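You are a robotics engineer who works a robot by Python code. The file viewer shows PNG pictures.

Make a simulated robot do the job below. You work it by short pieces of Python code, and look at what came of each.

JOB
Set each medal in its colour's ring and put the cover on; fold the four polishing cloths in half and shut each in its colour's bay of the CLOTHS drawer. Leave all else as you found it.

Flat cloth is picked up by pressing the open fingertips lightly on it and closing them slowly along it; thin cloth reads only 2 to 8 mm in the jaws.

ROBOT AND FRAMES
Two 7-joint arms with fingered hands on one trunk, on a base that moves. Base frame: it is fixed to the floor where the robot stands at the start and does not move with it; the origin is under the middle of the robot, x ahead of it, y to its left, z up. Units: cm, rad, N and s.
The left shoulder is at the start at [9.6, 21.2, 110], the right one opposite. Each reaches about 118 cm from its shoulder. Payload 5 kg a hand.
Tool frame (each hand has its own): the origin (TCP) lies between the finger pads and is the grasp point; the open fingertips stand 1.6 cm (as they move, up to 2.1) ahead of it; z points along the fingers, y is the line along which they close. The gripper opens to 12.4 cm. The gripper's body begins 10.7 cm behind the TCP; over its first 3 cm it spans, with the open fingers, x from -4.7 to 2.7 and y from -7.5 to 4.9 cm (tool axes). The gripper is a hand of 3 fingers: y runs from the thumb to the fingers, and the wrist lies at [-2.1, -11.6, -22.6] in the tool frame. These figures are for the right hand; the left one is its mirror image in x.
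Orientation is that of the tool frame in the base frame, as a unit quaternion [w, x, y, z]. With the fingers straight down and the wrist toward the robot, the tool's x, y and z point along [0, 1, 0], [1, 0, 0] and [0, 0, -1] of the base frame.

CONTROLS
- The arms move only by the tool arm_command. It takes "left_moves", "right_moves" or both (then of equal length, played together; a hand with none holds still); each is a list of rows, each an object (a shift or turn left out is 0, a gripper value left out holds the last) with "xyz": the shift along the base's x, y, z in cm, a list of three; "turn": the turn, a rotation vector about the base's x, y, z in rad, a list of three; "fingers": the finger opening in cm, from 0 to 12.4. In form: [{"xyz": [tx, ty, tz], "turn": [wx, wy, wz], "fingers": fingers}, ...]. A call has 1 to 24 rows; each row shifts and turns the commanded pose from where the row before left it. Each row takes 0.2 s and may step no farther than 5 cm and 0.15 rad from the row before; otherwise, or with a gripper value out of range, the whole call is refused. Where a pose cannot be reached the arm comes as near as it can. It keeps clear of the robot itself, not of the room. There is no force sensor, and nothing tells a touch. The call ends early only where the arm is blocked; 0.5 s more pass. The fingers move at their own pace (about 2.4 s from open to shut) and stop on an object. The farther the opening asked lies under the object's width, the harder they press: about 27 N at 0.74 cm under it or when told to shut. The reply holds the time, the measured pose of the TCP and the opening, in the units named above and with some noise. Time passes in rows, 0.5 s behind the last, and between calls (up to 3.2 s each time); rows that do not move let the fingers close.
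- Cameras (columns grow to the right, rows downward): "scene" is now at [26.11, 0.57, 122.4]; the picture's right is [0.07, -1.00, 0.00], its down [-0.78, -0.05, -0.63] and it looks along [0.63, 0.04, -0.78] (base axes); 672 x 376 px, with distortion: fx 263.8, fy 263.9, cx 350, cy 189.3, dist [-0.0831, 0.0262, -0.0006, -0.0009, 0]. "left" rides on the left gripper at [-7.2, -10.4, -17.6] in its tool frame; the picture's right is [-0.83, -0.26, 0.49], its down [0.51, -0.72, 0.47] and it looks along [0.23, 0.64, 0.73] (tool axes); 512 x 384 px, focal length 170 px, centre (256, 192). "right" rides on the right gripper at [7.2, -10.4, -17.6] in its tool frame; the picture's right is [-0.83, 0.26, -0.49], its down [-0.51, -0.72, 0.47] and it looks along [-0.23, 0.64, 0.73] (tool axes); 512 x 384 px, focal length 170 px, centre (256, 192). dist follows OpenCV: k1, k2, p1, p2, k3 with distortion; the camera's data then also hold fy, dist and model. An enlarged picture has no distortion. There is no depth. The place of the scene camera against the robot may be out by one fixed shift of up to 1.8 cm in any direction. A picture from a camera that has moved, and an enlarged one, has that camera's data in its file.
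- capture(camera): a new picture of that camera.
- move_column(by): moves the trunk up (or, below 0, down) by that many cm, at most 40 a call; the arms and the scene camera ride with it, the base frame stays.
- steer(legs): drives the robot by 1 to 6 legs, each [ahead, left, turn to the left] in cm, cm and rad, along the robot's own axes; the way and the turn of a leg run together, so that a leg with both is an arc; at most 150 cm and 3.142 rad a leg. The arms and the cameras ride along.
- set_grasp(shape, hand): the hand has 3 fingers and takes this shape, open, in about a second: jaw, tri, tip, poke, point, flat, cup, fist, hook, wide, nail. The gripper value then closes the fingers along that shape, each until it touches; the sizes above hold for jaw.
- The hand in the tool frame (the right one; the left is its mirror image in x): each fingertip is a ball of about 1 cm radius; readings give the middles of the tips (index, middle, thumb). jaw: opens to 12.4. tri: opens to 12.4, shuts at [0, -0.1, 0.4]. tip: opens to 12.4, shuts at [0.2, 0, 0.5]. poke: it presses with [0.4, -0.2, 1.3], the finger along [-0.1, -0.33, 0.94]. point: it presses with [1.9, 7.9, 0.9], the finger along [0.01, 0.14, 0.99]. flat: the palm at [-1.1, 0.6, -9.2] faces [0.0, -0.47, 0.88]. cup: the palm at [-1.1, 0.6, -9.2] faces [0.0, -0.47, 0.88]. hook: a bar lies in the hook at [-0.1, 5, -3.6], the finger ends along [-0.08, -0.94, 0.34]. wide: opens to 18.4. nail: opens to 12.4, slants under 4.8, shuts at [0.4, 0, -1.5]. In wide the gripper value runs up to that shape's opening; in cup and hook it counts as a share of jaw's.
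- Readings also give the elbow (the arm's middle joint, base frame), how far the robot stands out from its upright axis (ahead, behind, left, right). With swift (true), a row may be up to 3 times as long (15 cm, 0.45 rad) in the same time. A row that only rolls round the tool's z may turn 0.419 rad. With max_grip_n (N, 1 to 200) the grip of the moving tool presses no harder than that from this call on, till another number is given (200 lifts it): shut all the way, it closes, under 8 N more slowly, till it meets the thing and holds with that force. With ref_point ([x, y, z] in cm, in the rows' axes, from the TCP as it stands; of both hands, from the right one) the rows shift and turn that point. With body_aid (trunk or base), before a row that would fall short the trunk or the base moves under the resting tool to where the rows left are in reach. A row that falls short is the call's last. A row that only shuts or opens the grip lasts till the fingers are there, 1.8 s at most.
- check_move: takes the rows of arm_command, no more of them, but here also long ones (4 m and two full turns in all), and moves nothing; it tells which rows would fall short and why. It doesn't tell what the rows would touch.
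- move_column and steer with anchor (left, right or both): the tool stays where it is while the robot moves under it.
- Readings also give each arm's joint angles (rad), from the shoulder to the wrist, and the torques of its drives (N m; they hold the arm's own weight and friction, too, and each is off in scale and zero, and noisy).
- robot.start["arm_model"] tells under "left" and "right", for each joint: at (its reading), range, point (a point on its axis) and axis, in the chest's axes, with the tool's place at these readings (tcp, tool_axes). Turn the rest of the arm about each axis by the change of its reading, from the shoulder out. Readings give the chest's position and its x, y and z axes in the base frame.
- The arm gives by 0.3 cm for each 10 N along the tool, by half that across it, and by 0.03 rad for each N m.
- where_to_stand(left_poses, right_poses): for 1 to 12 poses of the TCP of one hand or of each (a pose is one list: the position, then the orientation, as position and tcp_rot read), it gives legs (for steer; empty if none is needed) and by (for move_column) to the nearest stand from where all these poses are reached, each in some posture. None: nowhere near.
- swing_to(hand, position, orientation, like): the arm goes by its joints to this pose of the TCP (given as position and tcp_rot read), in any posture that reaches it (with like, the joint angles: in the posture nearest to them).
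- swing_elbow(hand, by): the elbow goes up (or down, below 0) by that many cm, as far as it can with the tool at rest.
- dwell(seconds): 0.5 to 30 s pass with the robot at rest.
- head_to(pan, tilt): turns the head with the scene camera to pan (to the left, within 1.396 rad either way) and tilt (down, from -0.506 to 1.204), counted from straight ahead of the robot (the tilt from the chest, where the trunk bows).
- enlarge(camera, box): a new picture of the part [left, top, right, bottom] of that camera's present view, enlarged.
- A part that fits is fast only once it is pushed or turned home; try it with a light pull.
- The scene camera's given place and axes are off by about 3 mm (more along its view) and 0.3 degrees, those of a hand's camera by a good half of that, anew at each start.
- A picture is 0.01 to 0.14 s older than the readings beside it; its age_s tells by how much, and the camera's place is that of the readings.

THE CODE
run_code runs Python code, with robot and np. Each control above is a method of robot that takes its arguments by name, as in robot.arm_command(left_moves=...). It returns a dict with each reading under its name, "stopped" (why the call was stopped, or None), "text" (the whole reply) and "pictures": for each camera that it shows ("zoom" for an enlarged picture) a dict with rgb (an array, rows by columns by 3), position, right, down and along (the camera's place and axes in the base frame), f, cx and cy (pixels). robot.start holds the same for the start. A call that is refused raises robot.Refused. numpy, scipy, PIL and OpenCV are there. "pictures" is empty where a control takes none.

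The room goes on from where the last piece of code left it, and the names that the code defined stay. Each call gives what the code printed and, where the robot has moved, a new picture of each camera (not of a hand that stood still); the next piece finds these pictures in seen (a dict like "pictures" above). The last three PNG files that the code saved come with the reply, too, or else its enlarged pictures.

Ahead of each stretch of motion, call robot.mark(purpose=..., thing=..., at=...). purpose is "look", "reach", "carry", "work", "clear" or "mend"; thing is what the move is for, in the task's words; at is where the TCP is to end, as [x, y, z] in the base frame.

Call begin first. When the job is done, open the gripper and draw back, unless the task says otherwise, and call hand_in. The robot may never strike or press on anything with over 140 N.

Request:
begin()

```text
The code runs in /workdir/runs/start0.
time_s: 0.0
left_position: [75.39, 29.15, 88.95]
left_tcp_rot: [0.0, 0.707, 0.707, 0.001]
left_grip_width: 12.36
left_shape: jaw
left_fingertips: [[-0.96, 7.11, 0.39], [1.56, 7.07, 0.48], [0.08, -7.26, 0.21]]
left_joint angles: [1.318, 0.723, -0.333, 2.018, 0.709, -1.747, 0.541]
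left_joint torques: [38.11, 15.1, 10.87, 4.65, -0.45, 0.86, -0.09]
left_elbow: [35.71, 51.63, 84.17]
right_position: [65.82, -21.92, 91.72]
right_tcp_rot: [0.0, 0.707, 0.708, 0.0]
right_grip_width: 12.39
right_shape: jaw
right_fingertips: [[0.8, 7.12, 0.38], [-1.56, 7.21, 0.43], [-0.07, -7.11, 0.24]]
right_joint angles: [1.518, 0.929, -0.661, 2.285, -2.251, 1.74, -2.19]
right_joint torques: [32.67, 9.71, 15.24, 0.95, -0.91, -1.07, 0.04]
right_elbow: [35.13, -58.35, 93.35]
trunk travel left (down, up): [-29.0, 27.4]
robot x, y, heading: [0.26, -0.2, 0.002]
stands out: [85.0, 29.5, 61.4, 67.4]
chest position: [7.98, -0.05, 111.25]
chest axes: [[0.8145, 0.0, -0.5802], [0.0, 1.0, 0.0], [0.5802, 0.0, 0.8145]]
head pan, tilt: [0.065, 0.89]
at 0 s; pictures: scene, right, left
```

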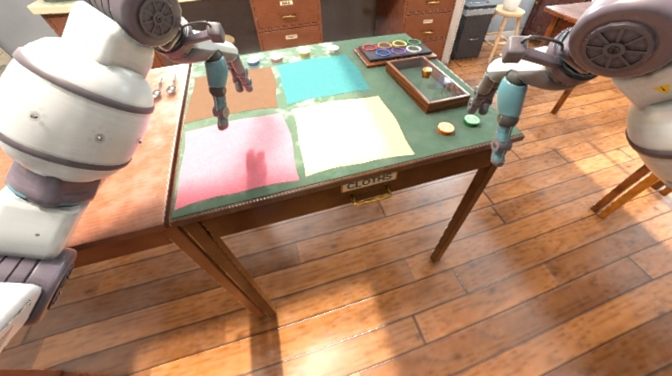

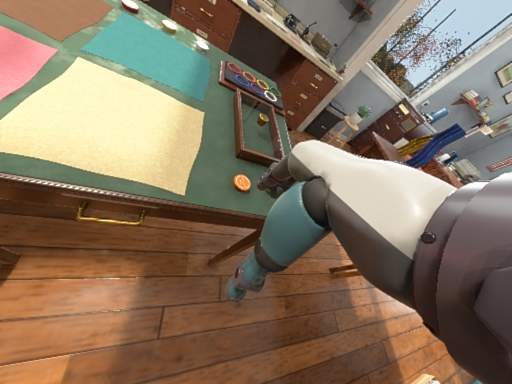

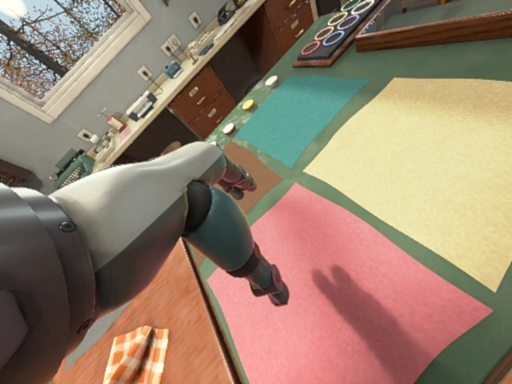

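```python
import numpy as np, cv2
from PIL import Image
print(robot.start.keys())
for k,v in robot.start['pictures'].items():
    print(k,{a:b for a,b in v.items() if a!='rgb'})
print(robot.start['arm_model'])
print(robot.start['text'])
r1=robot.enlarge(camera='scene',box=[160,20,370,140])
r2=robot.enlarge(camera='scene',box=[335,20,545,150])
r3=robot.enlarge(camera='scene',box=[160,100,520,260])
print(r1['text'], r1['pictures']['zoom']['rgb'].shape)
```

```text
dict_keys(['stopped', 'text', 'time_s', 'left_position', 'left_tcp_rot', 'left_grip_width', 'left_shape', 'left_fingertips', 'left_joint angles', 'left_joint torques', 'left_elbow', 'right_position', 'right_tcp_rot', 'right_grip_width', 'right_shape', 'right_fingertips', 'right_joint angles', 'right_joint torques', 'right_elbow', 'trunk travel left (down, up)', 'robot x, y, heading', 'stands out', 'chest position', 'chest axes', 'head pan, tilt', 'pictures', 'arm_model'])
scene {'position': array([ 26.11,   0.57, 122.4 ]), 'right': array([ 0.0652, -0.9979,  0.    ]), 'down': array([-0.7757, -0.0507, -0.6291]), 'along': array([ 0.6277,  0.041 , -0.7774]), 'f': 263.8, 'cx': 350.0, 'cy': 189.3, 'fy': 263.9, 'dist': array([-0.0831,  0.0262, -0.0006, -0.0009,  0.    ]), 'model': 'radial', 'age_s': 0.111}
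right {'position': array([ 55.32, -14.7 , 109.16]), 'right': array([ 0.2607, -0.8307,  0.492 ]), 'down': array([-0.7217, -0.5061, -0.4721]), 'along': array([ 0.6412, -0.2319, -0.7314]), 'f': 170.4, 'cx': 256.0, 'cy': 192.0, 'age_s': 0.136}
left {'position': array([ 64.98,  21.85, 106.61]), 'right': array([-0.2617, -0.8303, -0.4921]), 'down': array([-0.7214,  0.507 , -0.4717]), 'along': array([ 0.6411,  0.2314, -0.7316]), 'f': 170.4, 'cx': 256.0, 'cy': 192.0, 'age_s': 0.11}
{'left': {'at': [1.31807, 0.72169, -0.33301, 2.0183, 0.70913, -1.74725, 0.5414], 'range': [[-1.15192, 2.96706], [-0.40143, 2.56563], [-2.56563, 2.56563], [0.03491, 2.51327], [-2.86234, 2.86234], [-2.00713, 2.00713], [-3.00197, 3.00197]], 'point': [[2.0, 12.79, 0.0], [2.0, 21.17, 0.0], [12.43, 30.65, -2.69], [38.37, 51.9, -5.89], [42.65, 46.49, 6.96], [45.26, 31.26, 32.71], [50.5, 31.26, 31.05]], 'axis': [[0.0, -1.0, 0.0], [0.25, 0.0, 0.9682], [-0.7268, -0.6607, 0.1877], [0.5228, -0.7094, -0.4726], [-0.0871, 0.5071, -0.8575], [-0.1553, -0.8571, -0.4911], [-0.9535, 0.0, 0.3015]], 'slides': [False, False, False, False, False, False, False], 'tcp': [67.77, 29.13, 21.06], 'tool_axes': [[-0.0001, 1.0, -0.0003], [0.8146, 0.0002, 0.58], [0.58, -0.0002, -0.8146]]}, 'right': {'at': [1.51774, 0.92886, -0.66131, 2.28481, -2.25235, 1.74027, -2.19074], 'range': [[-1.15192, 2.96706], [-0.40143, 2.56563], [-2.56563, 2.56563], [0.03491, 2.51327], [-2.86234, 2.86234], [-2.00713, 2.00713], [-3.00197, 3.00197]], 'point': [[2.0, -12.8, 0.0], [2.0, -21.17, 0.0], [10.58, -32.67, -0.46], [32.52, -58.17, 1.22], [35.56, -48.14, 11.35], [35.9, -24.04, 29.27], [41.14, -24.04, 27.62]], 'axis': [[0.0, -1.0, 0.0], [-0.0531, 0.0, -0.9986], [0.5979, -0.8009, -0.0318], [-0.5986, -0.4725, 0.6468], [0.0114, 0.8024, 0.5967], [-0.245, 0.5808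, -0.7763], [0.9537, 0.0001, -0.3009]], 'slides': [False, False, False, False, False, False, False], 'tcp': [58.42, -21.91, 17.63], 'tool_axes': [[-0.0002, 1.0, -0.0002], [0.8142, 0.0003, 0.5806], [0.5806, -0.0001, -0.8142]]}}
time_s: 0.0
left_position: [75.39, 29.15, 88.95]
left_tcp_rot: [0.0, 0.707, 0.707, 0.001]
left_grip_width: 12.36
left_shape: jaw
left_fingertips: [[-0.96, 7.11, 0.39], [1.56, 7.07, 0.48], [0.08, -7.26, 0.21]]
left_joint angles: [1.318, 0.723, -0.333, 2.018, 0.709, -1.747, 0.541]
left_joint torques: [38.11, 15.1, 10.87, 4.65, -0.45, 0.86, -0.09]
left_elbow: [35.71, 51.63, 84.17]
right_position: [65.82, -21.92, 91.72]
right_tcp_rot: [0.0, 0.707, 0.708, 0.0]
right_grip_width: 12.39
right_shape: jaw
right_fingertips: [[0.8, 7.12, 0.38], [-1.56, 7.21, 0.43], [-0.07, -7.11, 0.24]]
right_joint angles: [1.518, 0.929, -0.661, 2.285, -2.251, 1.74, -2.19]
right_joint torques: [32.67, 9.71, 15.24, 0.95, -0.91, -1.07, 0.04]
right_elbow: [35.13, -58.35, 93.35]
trunk travel left (down, up): [-29.0, 27.4]
robot x, y, heading: [0.26, -0.2, 0.002]
stands out: [85.0, 29.5, 61.4, 67.4]
chest position: [7.98, -0.05, 111.25]
chest axes: [[0.8145, 0.0, -0.5802], [0.0, 1.0, 0.0], [0.5802, 0.0, 0.8145]]
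head pan, tilt: [0.065, 0.89]
2.91 times; it has an f, cx and cy of its own (378, 672, 3)
at 0 s; pictures: 002_zoom.png, 003_zoom.png, 004_zoom.png
```

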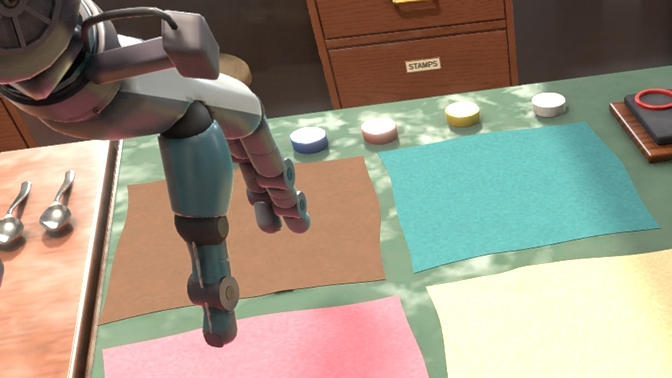

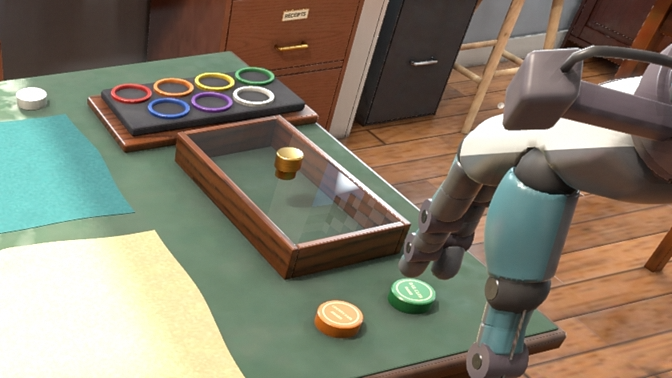

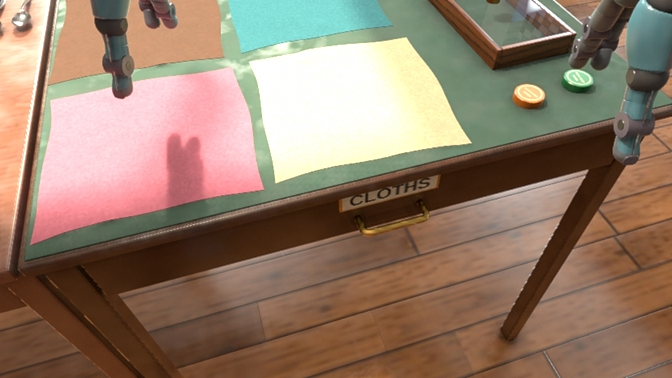

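```python
from scipy.spatial.transform import Rotation as R
P0=robot.start['pictures']
def ray(p,u,v):
    fy=p.get('fy',p['f'])
    if 'dist' in p and p['dist'] is not None and np.any(p['dist']):
        K=np.array([[p['f'],0,p['cx']],[0,fy,p['cy']],[0,0,1.]])
        x,y=cv2.undistortPointsIter(np.array([[[u,v]]],float),K,np.array(p['dist'],float),None,None,(3,100,1e-9))[0,0]
    else:
        x=(u-p['cx'])/p['f'];y=(v-p['cy'])/fy
    d=np.array(p['right'])*x+np.array(p['down'])*y+np.array(p['along'])
    return np.array(p['position'],float),d/np.linalg.norm(d)
def onz(p,u,v,z):
    o,d=ray(p,u,v); return o+d*(z-o[2])/d[2]
def proj(p,X):
    X=np.atleast_2d(np.array(X,float))-p['position']
    c=np.stack([X@p['right'],X@p['down'],X@p['along']],1)
    x=c[:,0]/c[:,2];y=c[:,1]/c[:,2]
    if 'dist' in p and p['dist'] is not None and np.any(p['dist']):
        k1,k2,p1,p2,k3=p['dist'];r2=x*x+y*y;s=1+k1*r2+k2*r2**2+k3*r2**3
        x,y=x*s+2*p1*x*y+p2*(r2+2*x*x),y*s+p1*(r2+2*y*y)+2*p2*x*y
    return np.stack([x*p['f']+p['cx'],y*p.get('fy',p['f'])+p['cy']],1)
def tri(*obs):
    A=np.zeros((3,3));b=np.zeros(3);rs=[]
    for p,u,v in obs:
        o,d=ray(p,u,v);M=np.eye(3)-np.outer(d,d);A+=M;b+=M@o;rs.append((o,M))
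    X=np.linalg.solve(A,b)
    return X.round(2),[round(float(np.linalg.norm(M@(X-o))),2) for o,M in rs]
def zoom(cam,box):
    return robot.enlarge(camera=cam,box=[int(b) for b in box])['pictures']['zoom']
Z1,Z2,Z3=[r['pictures']['zoom'] for r in (r1,r2,r3)]
Z4=zoom('left',[160,60,320,180])
Z5=zoom('right',[190,50,330,200])
Z6=zoom('right',[60,0,240,120])
```

```text
at 0 s; pictures: 005_zoom.png, 006_zoom.png, 007_zoom.png
```

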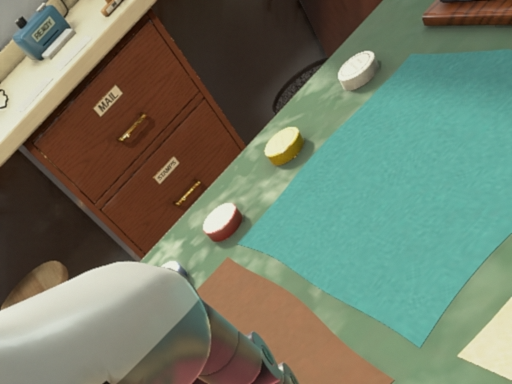

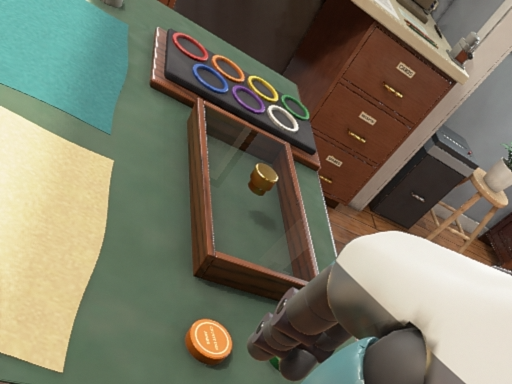

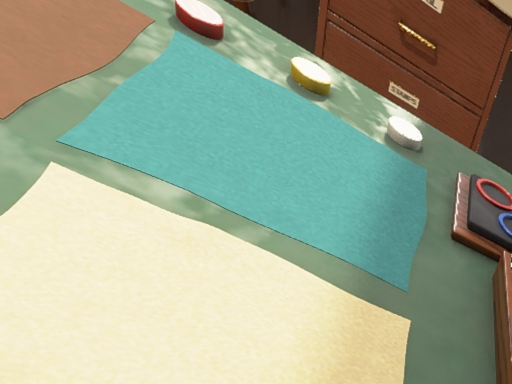

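```python
print('yel FL',tri((Z1,428,287),(Z6,52,163),(Z4,458,355)),tri((Z6,52,163),(Z4,458,355)))
print('teal NL',tri((Z1,414,269),(Z6,57,140),(Z4,420,343)),tri((Z6,57,140),(Z4,420,343)))
print('teal FL',tri((Z1,379,152),(Z6,178,32),(Z4,240,244)),tri((Z6,178,32),(Z4,240,244)))
print('teal FR',tri((Z1,587,122),(Z6,427,169),(Z4,411,54)),tri((Z6,427,169),(Z4,411,54)))
print('teal NR',tri((Z1,657,229),(Z6,406,289)))
print('orange',tri((Z2,339,314),(Z5,210,337)))
print('knob',tri((Z2,289,153),(Z5,266,172)))
print('white',tri((Z1,548,99),(Z6,405,129),(Z4,356,67)))
def ortho(p,z,x0,x1,y0,y1,s=8):
    xs=np.arange(x1,x0,-1/s);ys=np.arange(y1,y0,-1/s)
    X,Y=np.meshgrid(xs,ys,indexing='ij')
    Pp=np.stack([X.ravel(),Y.ravel(),np.full(X.size,z)],1)
    uv=proj(p,Pp).astype(np.float32)
    uv[((Pp-p['position'])@p['along'])<1]=-10
    im=cv2.remap(np.ascontiguousarray(p['rgb']),uv[:,0].reshape(X.shape),uv[:,1].reshape(X.shape),cv2.INTER_CUBIC)
    return im
def grid(im,x0,x1,y0,y1,s,st=10):
    im=im.copy();ov=im.copy()
    for x in range(int(np.ceil(x0/st)*st),int(x1)+1,st):
        r=int(round((x1-x)*s));cv2.line(ov,(0,r),(im.shape[1],r),(255,255,255),1);cv2.putText(im,str(x),(2,r-2),0,0.4,(0,0,255),1);cv2.putText(ov,str(x),(2,r-2),0,0.4,(0,0,255),1)
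    for y in range(int(np.ceil(y0/st)*st),int(y1)+1,st):
        c=int(round((y1-y)*s));cv2.line(ov,(c,0),(c,im.shape[0]),(255,255,255),1);cv2.putText(im,str(y),(c+2,12),0,0.4,(0,0,255),1);cv2.putText(ov,str(y),(c+2,12),0,0.4,(0,0,255),1)
    return cv2.addWeighted(im,0.65,ov,0.35,0)
def sortho(name,p,z,x0,x1,y0,y1,s=8,st=10):
    Image.fromarray(grid(ortho(p,z,x0,x1,y0,y1,s),x0,x1,y0,y1,s,st)).save(name)
```

```text
yel FL (array([86.59, 20.  , 80.34]), [0.51, 0.32, 0.24]) (array([86.64, 19.84, 80.05]), [0.05, 0.05])
teal NL (array([88.8 , 21.59, 80.58]), [0.71, 0.45, 0.3]) (array([88.87, 21.36, 80.19]), [0.01, 0.01])
teal FL (array([112.37,  30.87,  80.12]), [0.74, 0.29, 0.48]) (array([112.2 ,  30.55,  79.91]), [0.11, 0.11])
teal FR (array([121.32,   7.92,  80.39]), [0.44, 0.22, 0.24]) (array([121.34,   7.78,  80.18]), [0.03, 0.03])
teal NR (array([99.69, -0.73, 79.52]), [0.21, 0.21])
orange (array([ 78.98, -19.38,  82.73]), [0.07, 0.07])
knob (array([101.22, -16.9 ,  85.89]), [0.4, 0.4])
white (array([124.14,  12.66,  81.49]), [0.76, 0.39, 0.38])
at 0 s; pictures: none, as the robot has not moved
```

```python
sortho('o1.png',P0['scene'],80.1,40,140,-50,65,7)
sortho('o2.png',P0['right'],80.1,40,140,-50,65,7)
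sortho('o3.png',P0['left'],80.1,40,140,-50,65,7)
```

```text
at 0 s; pictures: o1.png, o2.png, o3.png
```

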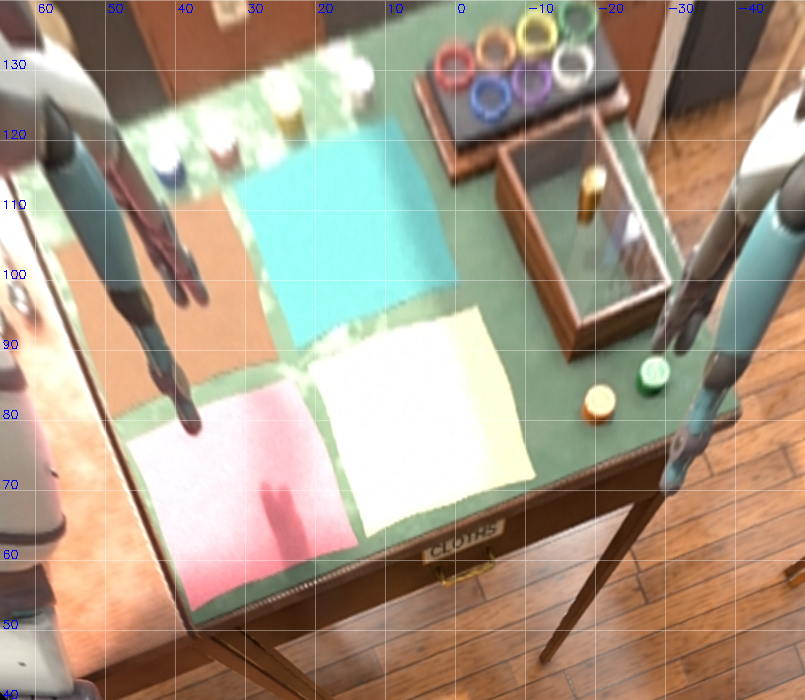

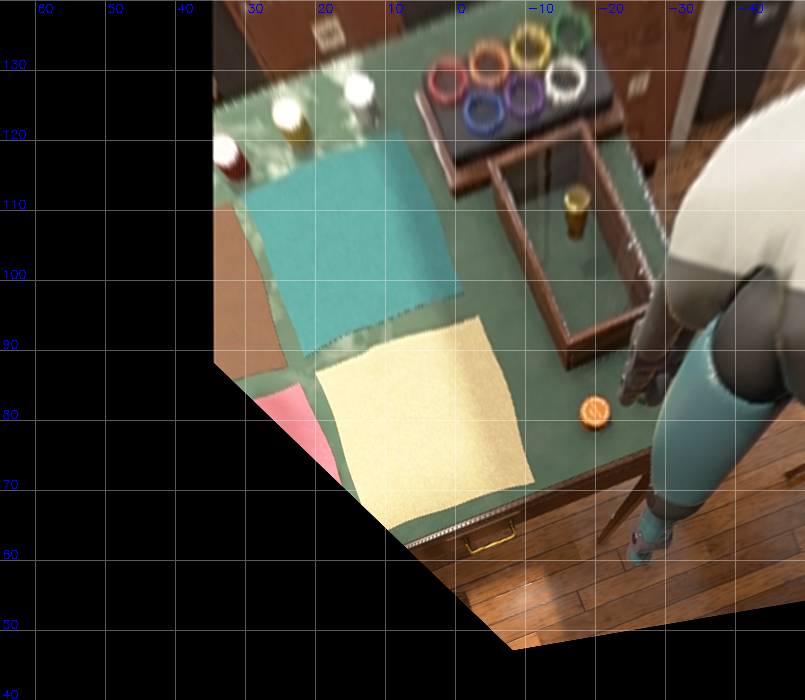

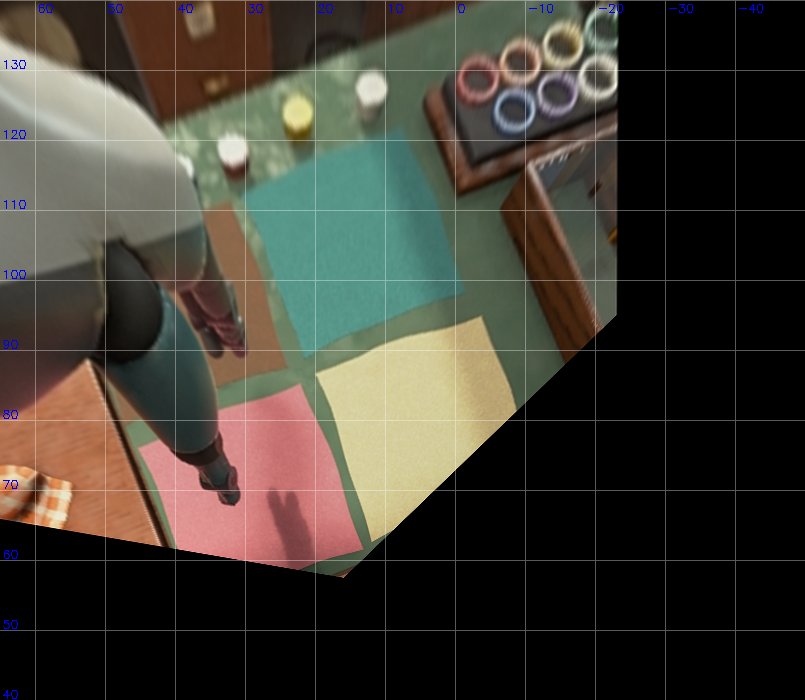

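```python
A1=zoom('scene',[345,25,457,88])
A2=zoom('scene',[410,95,522,158])
A3=zoom('right',[210,50,295,114])
```

```text
at 0 s; pictures: 008_zoom.png, 009_zoom.png, 010_zoom.png
```

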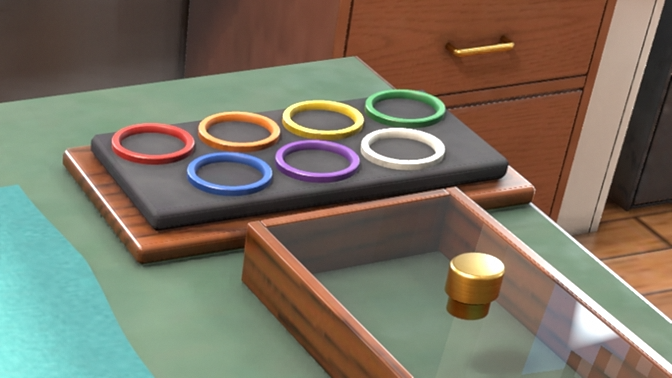

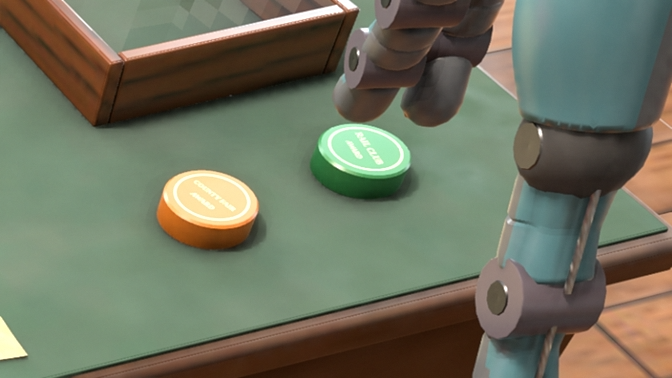

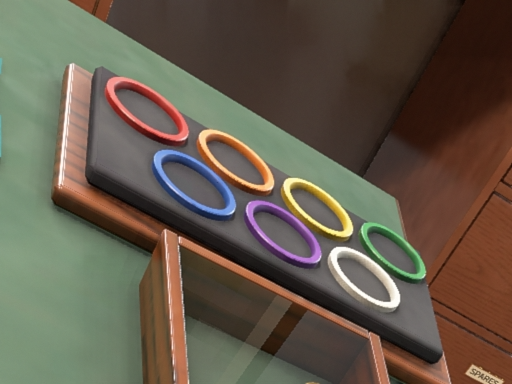

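```python
A4=zoom('scene',[232,25,344,88])
A5=zoom('scene',[375,52,487,115])
A6=zoom('scene',[315,155,427,218])
```

```text
at 0 s; pictures: 011_zoom.png, 012_zoom.png, 013_zoom.png
```

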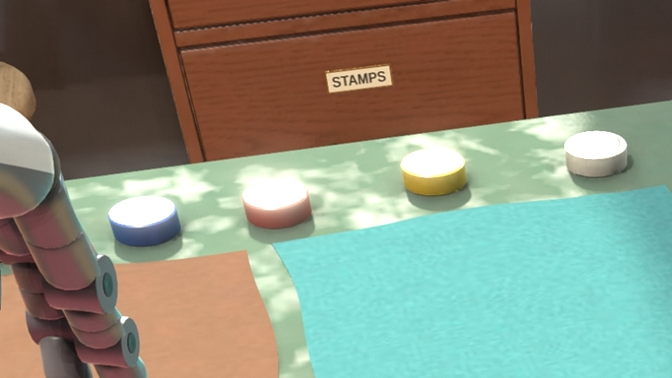

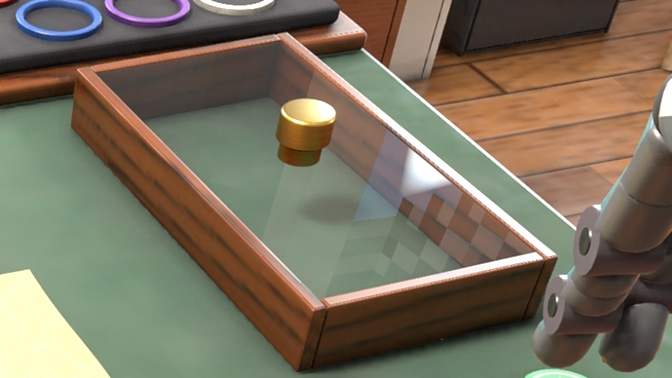

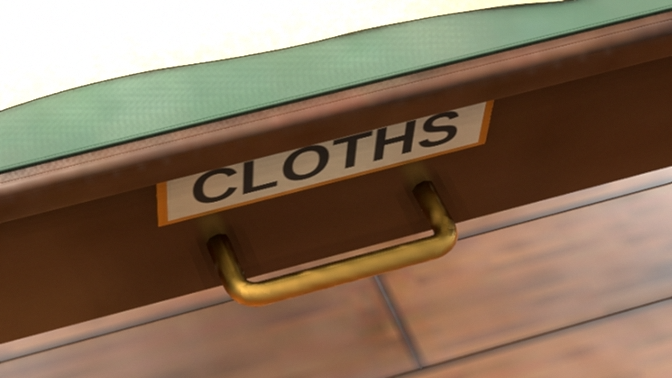

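```python
A7=zoom('right',[200,145,285,209])
A8=zoom('right',[68,180,153,244])
A9=zoom('left',[285,0,400,86])
```

```text
at 0 s; pictures: 014_zoom.png, 015_zoom.png, 016_zoom.png
```

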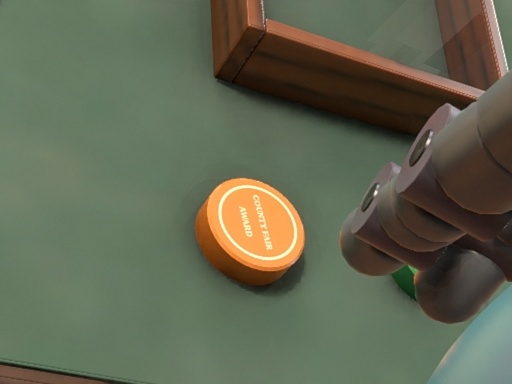

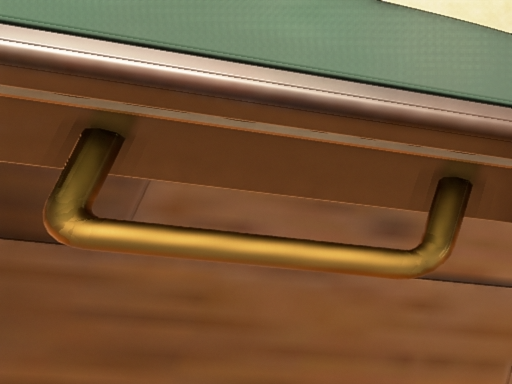

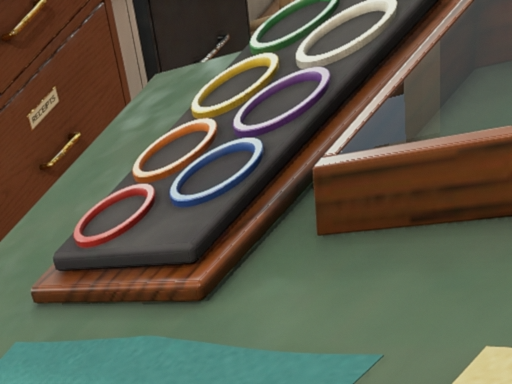

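```python
from scipy.optimize import least_squares
S,Rr,L='s','r','l'
obs={
'yelFL':[(S,Z1,428,287),(Rr,Z6,52,163),(L,Z4,458,355)],
'tealNL':[(S,Z1,414,269),(Rr,Z6,57,140),(L,Z4,420,343)],
'tealFL':[(S,A4,274,243),(Rr,Z6,178,32),(L,Z4,240,244)],
'tealFR':[(S,A4,664,185),(Rr,Z6,427,169),(L,Z4,411,54)],
'tealNR':[(S,Z1,657,229),(Rr,Z6,406,289),(L,A9,383,354)],
'yelFR':[(S,A5,29,269),(Rr,Z6,410,321)],
'yelNR':[(S,A2,27,356),(Rr,Z5,63,371)],
'brFR':[(S,A4,247,252),(Rr,Z6,154,20),(L,Z4,227,258)],
'r_red':[(S,A1,153,141),(Rr,A3,147.5,109),(L,A9,114,214)],
'r_orange':[(S,A1,238.5,129.5),(Rr,A3,236,160),(L,A9,174,149)],
'r_yellow':[(S,A1,323,117.5),(Rr,A3,318,207),(L,A9,235,85)],
'r_green':[(S,A1,405.5,106),(Rr,A3,394,251)],
'r_blue':[(S,A1,230,171.5),(Rr,A3,195,183),(L,A9,216,171)],
'r_purple':[(S,A1,317,158.5),(Rr,A3,283.5,232),(L,A9,281,100)],
'r_white':[(S,A1,403,146),(Rr,A3,365,277)],
'covNLb':[(S,A5,303,371),(Rr,A7,214,76)],
'covFLb':[(S,A5,72,126),(L,A9,317,234)],
'covFLt':[(S,A5,77,68),(Rr,A3,163,229),(L,A9,313,165)],
'covFRt':[(S,A5,288,33),(Rr,A3,380,335)],
'baseNLb':[(S,A1,140,263),(Rr,A3,53,202),(L,A9,203,300)],
'm_orange':[(S,A2,209.5,199),(Rr,A7,256.5,223)],
'm_white':[(S,A4,596,145.5),(Rr,Z6,405,129),(L,Z4,356,67)],
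'm_yellow':[(S,A4,433.5,163.5),(Rr,Z6,311,72),(L,Z4,282,142)],
'm_red':[(S,A4,277,195),(Rr,Z6,199,12),(L,Z4,219,218)],
'hL':[(S,A6,243,291),(Rr,A8,66,226)],
'hR':[(S,A6,446,240),(Rr,A8,430,262)],
'hL0':[(S,A6,218,243),(Rr,A8,102,136)],
'hR0':[(S,A6,424,190),(Rr,A8,455,184)],
}
def adj(p,dp,dr):
    q=dict(p);M=R.from_rotvec(dr).as_matrix()
    q['position']=np.array(p['position'])+dp
    for k in('right','down','along'):q[k]=M@np.array(p[k])
    return q
names=list(obs)
X0=np.array([tri(*[o[1:] for o in obs[n]])[0] for n in names])
ci={S:0,Rr:1,L:2}
flat=['yelFL','tealNL','tealFL','tealFR','tealNR','yelFR','yelNR','brFR']
def res(x):
    c=x[:18].reshape(3,6);X=x[19:].reshape(-1,3);zt=x[18];r=[]
    for n,Xi in zip(names,X):
        for k,p,u,v in obs[n]:
            q=adj(p,c[ci[k],:3],c[ci[k],3:]);r+=list((proj(q,Xi)[0]-[u,v])/2.0)
        if n in flat:r.append((Xi[2]-zt-0.1)/0.1)
        if n.endswith('Lb'):r.append((Xi[2]-zt)/0.1)
    r+=list(c[0,:3]/1.0)+list(c[0,3:]/0.005)
    for i in(1,2):r+=list(c[i,:3]/0.17)+list(c[i,3:]/0.004)
    return np.array(r)
sol=least_squares(res,np.r_[np.zeros(18),80,X0.ravel()],loss='soft_l1')
print(sol.x[:18].reshape(3,6).round(4),sol.x[18],np.sqrt(np.mean(sol.fun**2)))
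PT=dict(zip(names,sol.x[19:].reshape(-1,3)))
for n in names:print(n,PT[n].round(2))
CC=sol.x[:18].reshape(3,6)
```

```text
[[ 7.7740e-01 -1.0120e-01 -1.1173e+00  4.0000e-04 -3.0000e-04 -2.3000e-03]
 [-8.5900e-02  6.0000e-04  8.2000e-02  3.5000e-03  7.0000e-04  2.9000e-03]
 [ 6.2800e-02  2.3000e-03 -5.5000e-02  1.8000e-03 -1.0000e-03  2.0000e-04]] 80.35674774625063 0.41221743009655004
yelFL [86.35 19.87 80.42]
tealNL [88.65 21.47 80.48]
tealFL [111.48  30.5   80.43]
tealFR [120.7    8.01  80.44]
tealNR [97.66 -1.07 80.48]
yelFR [94.32 -3.31 80.46]
yelNR [ 70.93 -11.31  80.44]
brFR [110.47  31.95  80.43]
r_red [121.21  -0.35  82.98]
r_orange [123.25  -5.64  82.99]
r_yellow [125.3  -10.96  82.99]
r_green [127.77 -16.35  82.85]
r_blue [117.36  -4.98  82.94]
r_purple [119.35 -10.27  83.  ]
r_white [121.46 -15.58  82.98]
covNLb [ 86.53 -15.83  80.39]
covFLb [109.55  -5.83  80.34]
covFLt [109.4   -5.76  83.65]
covFRt [114.28 -17.85  83.79]
baseNLb [1.1094e+02 9.0000e-02 8.0410e+01]
m_orange [ 79.88 -19.64  81.56]
m_white [123.64  12.58  81.42]
m_yellow [120.36  22.42  81.44]
m_red [115.37  31.12  81.51]
hL [62.67  1.37 71.73]
hR [65.96 -6.6  71.44]
hL0 [65.17  2.58 71.61]
hR0 [68.42 -5.71 71.63]
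at 0 s; pictures: none, as the robot has not moved
```

```python
def fs(p): return adj(p,CC[0,:3],CC[0,3:])
def fr(p): return adj(p,CC[1,:3],CC[1,3:])
def fl(p): return adj(p,CC[2,:3],CC[2,3:])
sortho('o1.png',fs(A1),82.98,110,134,-24,6,28,2)
sortho('o2.png',fs(A2),81.56,74,90,-32,-14,40,2)
sortho('o3.png',fs(A4),81.47,105,130,6,46,22,2)
```

```text
at 0 s; pictures: o1.png, o2.png, o3.png
```

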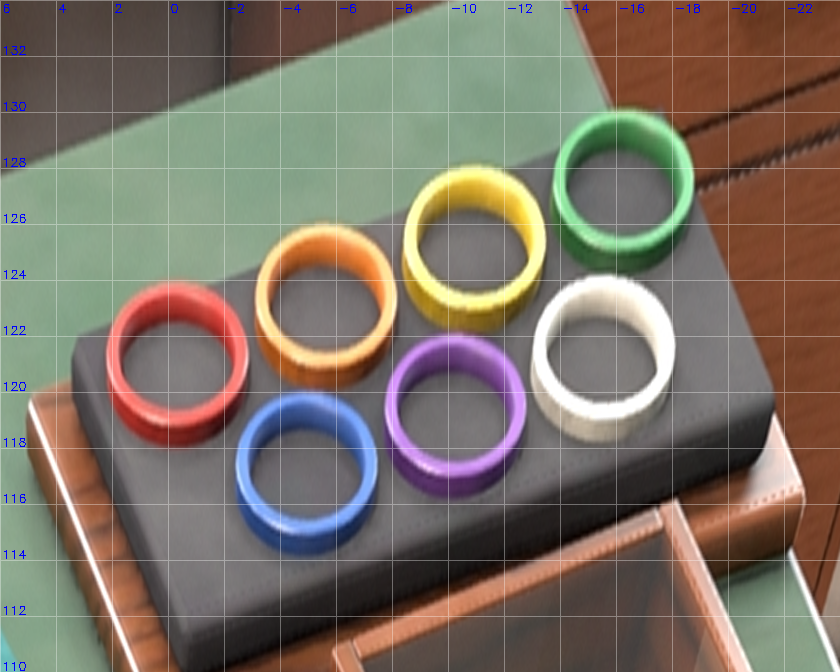

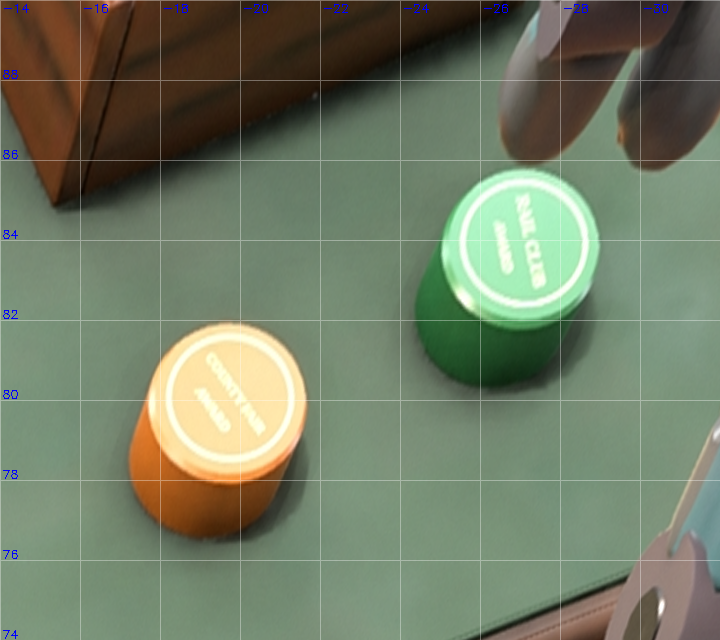

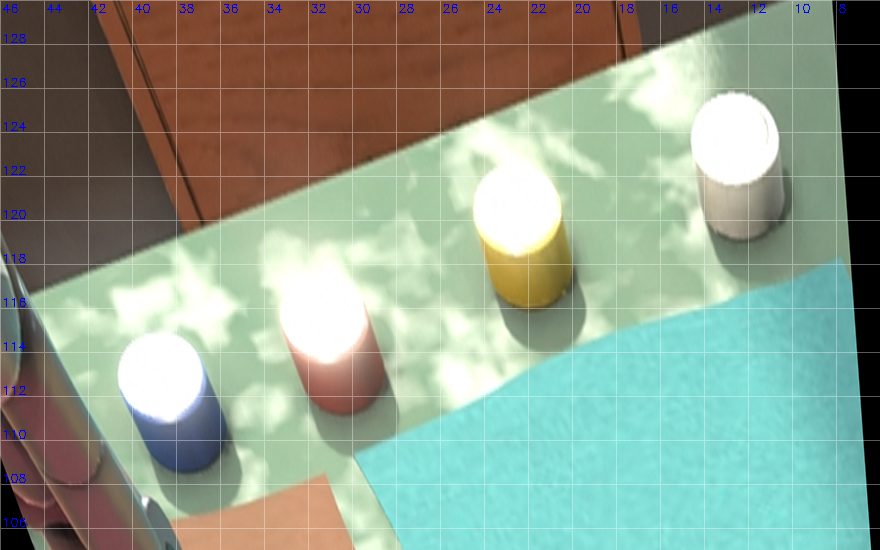

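```python
ZT=80.33
s0=fs(P0['scene'])
e1=onz(fs(A6),2,174,ZT);e2=onz(fs(A6),668,12,ZT);e3=onz(fs(A2),60,376,ZT);e4=onz(fs(A2),660,234,ZT);e0=onz(fs(Z3),25,262,ZT)
E=np.array([e0,e1,e2,e3,e4]);print(E.round(2))
k=np.polyfit(E[:,1],E[:,0],1);ANG=-np.arctan(k[0]);print(ANG,np.degrees(ANG))
def setang(a):
    global ANG,MT
    ANG=a;MT=R.from_rotvec([0,0,a]).as_matrix()
setang(ANG)
def T(p): return MT.T@np.array(p,float)   # base -> table axes
def B(p): return MT@np.array(p,float)
for n in names:print(n,T(PT[n]).round(1))
print([T(e).round(1) for e in E])
RD=R.from_quat([0.70711,0.70711,0,0])
def ori(yaw=0,pitch=0,roll=0):
    # tool down, closing line along table-forward turned by yaw; pitch>0 tips the fingers forward
    return R.from_rotvec([0,0,ANG+yaw])*R.from_rotvec([0,-pitch,0])*R.from_rotvec([roll,0,0])*RD
def wq(r):
    q=r.as_quat();return [float(q[3]),float(q[0]),float(q[1]),float(q[2])]
def rq(q): return R.from_quat([q[1],q[2],q[3],q[0]])
def pose(t,**k): return [float(a) for a in B(t)]+wq(ori(**k))
w=robot.where_to_stand(left_poses=[pose([119.5,4,81.8]),pose([119,-13,81.8]),pose([107.5,-53,84]),pose([113,-44,84])],right_poses=[pose([120,-23,81.8]),pose([113,-62,84]),pose([67,-47,81.8])])
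print(w['text'])
Zd=zoom('scene',[160,130,520,332])
```

```text
[[ 50.56  35.66  80.33]
 [ 60.92   9.72  80.33]
 [ 70.33 -13.94  80.33]
 [ 69.94 -12.54  80.33]
 [ 80.3  -39.13  80.33]]
0.37893434452113756 21.71133865361747
yelFL [ 87.6 -13.5  80.4]
tealNL [ 90.3 -12.8  80.5]
tealFL [114.8 -12.9  80.4]
tealFR [115.1 -37.2  80.4]
tealNR [ 90.3 -37.1  80.5]
yelFR [ 86.4 -38.   80.5]
yelNR [ 61.7 -36.8  80.4]
brFR [114.4 -11.2  80.4]
r_red [112.5 -45.2  83. ]
r_orange [112.4 -50.8  83. ]
r_yellow [112.4 -56.5  83. ]
r_green [112.7 -62.5  82.9]
r_blue [107.2 -48.   82.9]
r_purple [107.1 -53.7  83. ]
r_white [107.1 -59.4  83. ]
covNLb [ 74.5 -46.7  80.4]
covFLb [ 99.6 -45.9  80.3]
covFLt [ 99.5 -45.8  83.6]
covFRt [ 99.6 -58.9  83.8]
baseNLb [103.1 -41.   80.4]
m_orange [ 66.9 -47.8  81.6]
m_white [119.5 -34.1  81.4]
m_yellow [120.1 -23.7  81.4]
m_red [118.7 -13.8  81.5]
hL [ 58.7 -21.9  71.7]
hR [ 58.8 -30.5  71.4]
hL0 [ 61.5 -21.7  71.6]
hR0 [ 61.5 -30.6  71.6]
[array([60.2, 14.4, 80.3]), array([ 60.2, -13.5,  80.3]), array([ 60.2, -39. ,  80.3]), array([ 60.3, -37.5,  80.3]), array([ 60.1, -66.1,  80.3])]
legs: [[30.0, 15.0, 0.0], [0.0, 0.0, -0.262]]
by: -20.0
at 0 s; pictures: scene, 018_zoom.png
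```

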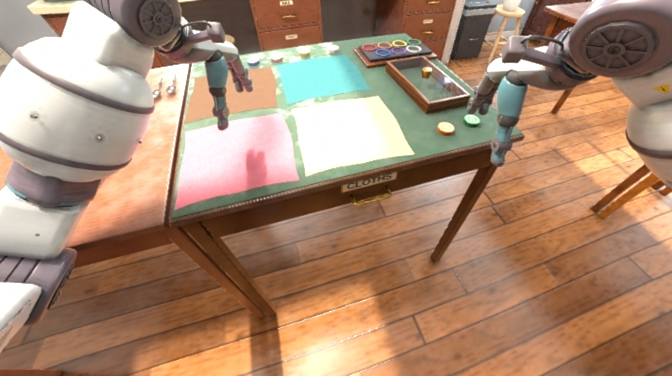

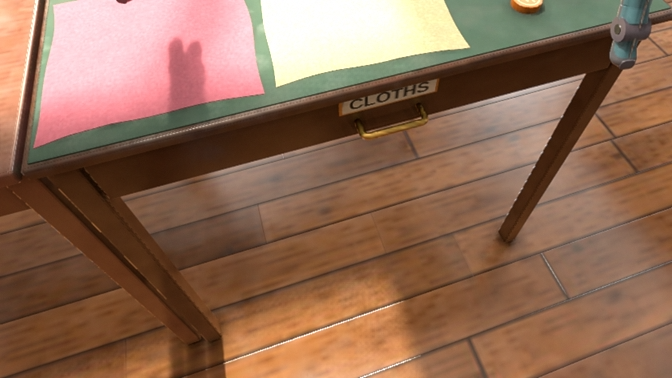

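```python
AM=robot.start['arm_model']
ST=robot.start
def fk(hand,q,full=False):
    m=AM[hand];Rm=np.eye(3);t=np.zeros(3);pts=[]
    for i in range(7):
        p=np.array(m['point'][i]);a=np.array(m['axis'][i]);a=a/np.linalg.norm(a)
        pts.append(Rm@p+t)
        Ri=R.from_rotvec(a*(q[i]-m['at'][i])).as_matrix()
        t=t+Rm@(p-Ri@p);Rm=Rm@Ri
    pos=Rm@np.array(m['tcp'])+t;Ro=Rm@np.array(m['tool_axes']).T
    return (pos,Ro,np.array(pts)) if full else (pos,Ro)
def chest(st): return np.array(st['chest position']),np.array(st['chest axes']).T
cp,cR=chest(ST)
for h in('left','right'):
    p,Ro,pts=fk(h,ST[h+'_joint angles'],True);print(h,(cR@p+cp).round(2),(pts@cR.T+cp).round(1))
for tgt in ([100,21,82],[105,21,82],[110,21,82],[115,21,82],[120,21,82],[100,-10,84],[105,-10,84]):
    d=np.array(tgt)-ST['left_position']
    r=robot.check_move(left_moves=[{'xyz':[float(a) for a in d]}]);print(tgt,r['text'])
```

```text
left [75.4  29.17 89.08] [[  9.6  12.7 110.1]
 [  9.6  21.1 110.1]
 [ 16.5  30.6 101.9]
 [ 35.8  51.9  84.2]
 [ 46.7  46.5  92.2]
 [ 63.8  31.3 111.6]
 [ 67.1  31.3 107.2]]
right [ 65.77 -21.94  91.74] [[  9.6 -12.8 110.1]
 [  9.6 -21.2 110.1]
 [ 16.3 -32.7 104.7]
 [ 35.2 -58.2  93.4]
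 [ 43.5 -48.2  99.9]
 [ 54.2 -24.1 114.3]
 [ 57.5 -24.1 109.9]]
[100, 21, 82] every row is in reach
left fingertips at the last pose, as now bent (base frame): [[107.1, 20.1, 81.7], [107.1, 22.6, 81.6], [92.8, 21.0, 81.9]]
[105, 21, 82] every row is in reach
left fingertips at the last pose, as now bent (base frame): [[112.1, 20.1, 81.7], [112.1, 22.6, 81.6], [97.8, 21.0, 81.9]]
[110, 21, 82] every row is in reach
left fingertips at the last pose, as now bent (base frame): [[117.1, 20.1, 81.7], [117.1, 22.6, 81.6], [102.8, 21.0, 81.9]]
[115, 21, 82] left hand would fall short: row 1 (row 1: the arm is stretched; short by 1.6 cm and 0.0 rad; the last pose is in reach with the trunk moved by -10.0 cm; with body_aid the robot looks for a place from which the rows are in reach)
left fingertips at the last pose, as now bent (base frame): [[122.1, 20.1, 81.7], [122.1, 22.6, 81.6], [107.8, 21.0, 81.9]]
[120, 21, 82] left hand would fall short: row 1 (row 1: the arm is stretched; short by 6.7 cm and 0.0 rad; no clear posture reaches the last pose from here; it does with the base 10.0 cm ahead and 0.0 to the left and the trunk moved by -15.0; with body_aid the robot looks for a place from which the rows are in reach)
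left fingertips at the last pose, as now bent (base frame): [[127.1, 20.1, 81.7], [127.1, 22.6, 81.6], [112.8, 21.0, 81.9]]
[100, -10, 84] every row is in reach
left fingertips at the last pose, as now bent (base frame): [[107.1, -10.9, 83.7], [107.1, -8.4, 83.6], [92.8, -10.0, 83.9]]
[105, -10, 84] every row is in reach
left fingertips at the last pose, as now bent (base frame): [[112.1, -10.9, 83.7], [112.1, -8.4, 83.6], [97.8, -10.0, 83.9]]
at 0 s; pictures: scene
```

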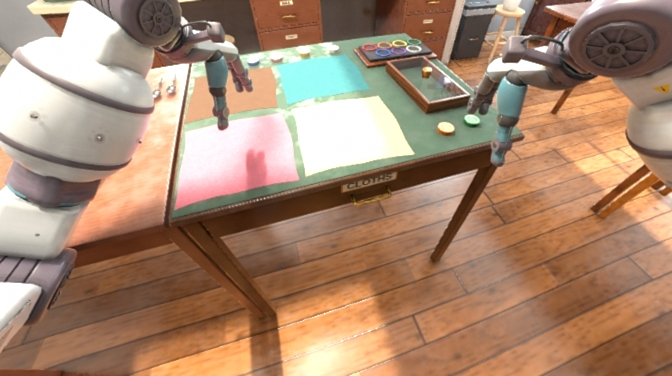

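```python
def upd(r):
    global ST
    ST=r
    if r.get('stopped'):print('STOPPED',r['stopped'])
    return r
def base_leg(u,v,head):
    x,y,h=ST['robot x, y, heading'];tg=B([u,v,0])[:2]
    d=np.array([[np.cos(h),np.sin(h)],[-np.sin(h),np.cos(h)]])@(tg-[x,y]);th=head-h
    if abs(th)>1e-3:
        V=np.array([[np.sin(th),-(1-np.cos(th))],[1-np.cos(th),np.sin(th)]])/th;d=np.linalg.solve(V,d)
    return [float(d[0]),float(d[1]),float(th)]
def show():
    for h in('left','right'):
        r=rq(ST[h+'_tcp_rot'])*ori().inv()
        print(h,'T',T(ST[h+'_position']).round(2),'rot',T(r.as_rotvec()).round(3),'w',ST[h+'_grip_width'],'elb',T(ST[h+'_elbow']).round(0),'q',ST[h+'_joint angles'])
    x,y,hh=ST['robot x, y, heading'];print('base',T([x,y,0])[:2].round(2),round(hh-ANG,3),'chest',T(ST['chest position']).round(1),'t',ST['time_s'])
robot.mark(purpose='reach',thing='medals',at=[float(a) for a in B([97,4,101])])
upd(robot.move_column(by=12));show();print(ST['chest axes'],ST['head pan, tilt'],ST['stands out'])
leg=base_leg(22,-25,ANG);print(leg)
if ST['left_elbow'][2]>92:
    upd(robot.steer(legs=[leg]));show();print(ST['text'])
```

```text
left T [ 80.89  -0.91 100.9 ] rot [-0.001  0.002 -0.379] w 12.36 elb [52. 34. 95.] q [1.232, 0.668, -0.314, 1.965, 0.675, -1.766, 0.49]
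right T [ 53.05 -44.66 103.62] rot [-0.004  0.002 -0.379] w 12.36 elb [  9. -68. 109.] q [1.567, 0.986, -0.843, 2.236, -2.199, 1.646, -2.143]
base [ 0.17 -0.28] -0.377 chest [  5.5  -2.3 122.2] t 2.0
[[0.8733, 0.0, -0.4872], [0.0, 1.0, -0.0001], [0.4872, 0.0001, 0.8733]] [0.065, 0.89] [85.0, 26.8, 59.4, 68.7]
[26.231854148490914, -20.30995415425922, 0.37693434452113755]
left T [ 95.93   5.18 101.18] rot [-0.001  0.002  0.004] w 12.36 elb [56. 26. 95.] q [1.234, 0.67, -0.314, 1.965, 0.677, -1.766, 0.49]
right T [ 86.44 -45.79 103.73] rot [-0.004 -0.001  0.005] w 12.36 elb [ 55. -84. 109.] q [1.567, 0.986, -0.843, 2.236, -2.199, 1.646, -2.145]
base [ 20.34 -24.3 ] 0.009 chest [ 26.6 -24.2 122.4] t 4.6
time_s: 4.6
left_position: [87.21, 40.3, 101.18]
left_tcp_rot: [0.0, 0.56, 0.829, -0.001]
left_grip_width: 12.36
left_shape: jaw
left_fingertips: [[-0.96, 7.11, 0.39], [1.56, 7.07, 0.48], [0.08, -7.26, 0.21]]
left_joint angles: [1.234, 0.67, -0.314, 1.965, 0.677, -1.766, 0.49]
left_joint torques: [40.64, 15.44, 11.23, 5.33, -0.53, 0.85, -0.02]
left_elbow: [42.55, 44.75, 95.22]
right_position: [97.25, -10.56, 103.73]
right_tcp_rot: [0.002, 0.559, 0.829, -0.001]
right_grip_width: 12.36
right_shape: jaw
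right_fingertips: [[0.8, 7.12, 0.38], [-1.56, 7.21, 0.43], [-0.07, -7.11, 0.24]]
right_joint angles: [1.567, 0.986, -0.843, 2.236, -2.199, 1.646, -2.145]
right_joint torques: [32.51, 7.53, 15.88, -0.24, -1.0, -1.0, 0.07]
right_elbow: [81.91, -57.38, 109.24]
trunk travel left (down, up): [-40.9, 15.5]
robot x, y, heading: [27.89, -15.05, 0.388]
stands out: [84.8, 26.9, 59.4, 68.7]
chest position: [33.63, -12.68, 122.44]
chest axes: [[0.8109, 0.3266, -0.4855], [-0.3738, 0.9275, -0.0003], [0.4503, 0.1817, 0.8742]]
head pan, tilt: [0.065, 0.89]
at 5 s; pictures: scene, right, left
```

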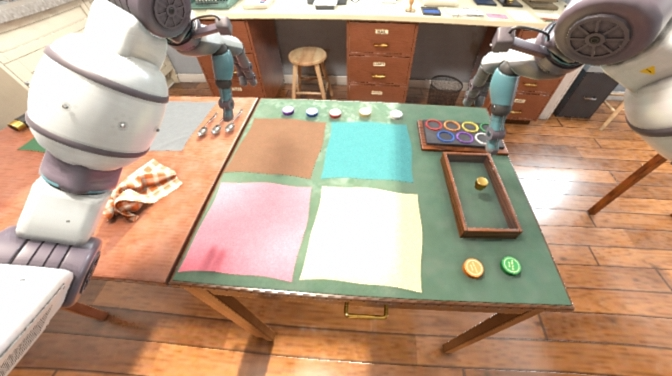

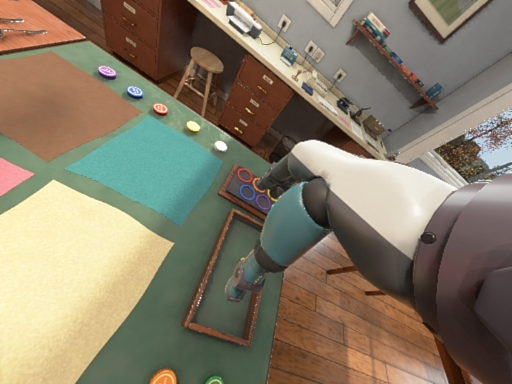

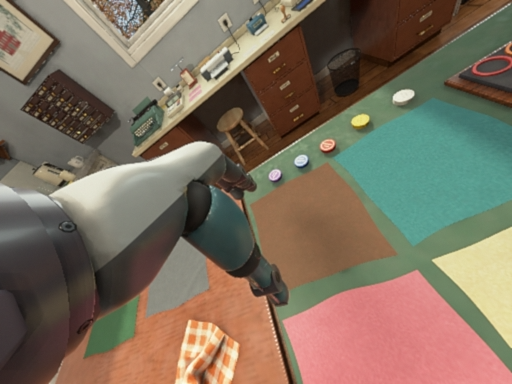

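```python
P1=dict(seen)
B1=zoom('scene',[275,85,410,160])
B2=zoom('left',[255,70,425,198])
B3=zoom('right',[90,55,240,167])
```

```text
at 5 s; pictures: 031_zoom.png, 032_zoom.png, 033_zoom.png
```

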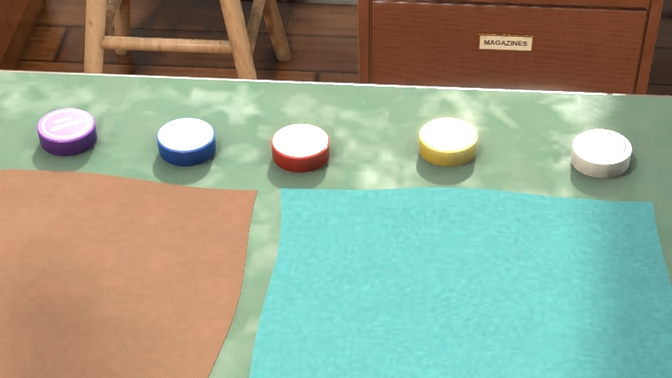

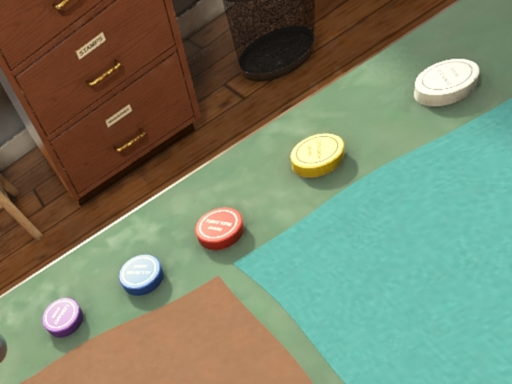

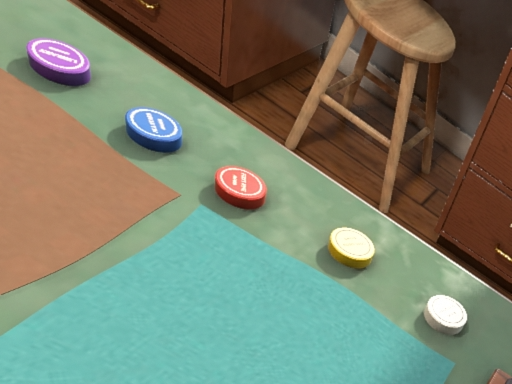

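```python
B4=zoom('scene',[405,105,517,168])
B5=zoom('scene',[420,145,560,285])
B6=zoom('right',[170,155,290,355])
print(B5['rgb'].shape,B6['rgb'].shape)
```

```text
(378, 672, 3) (384, 512, 3)
at 5 s; pictures: 034_zoom.png, 035_zoom.png, 036_zoom.png
```

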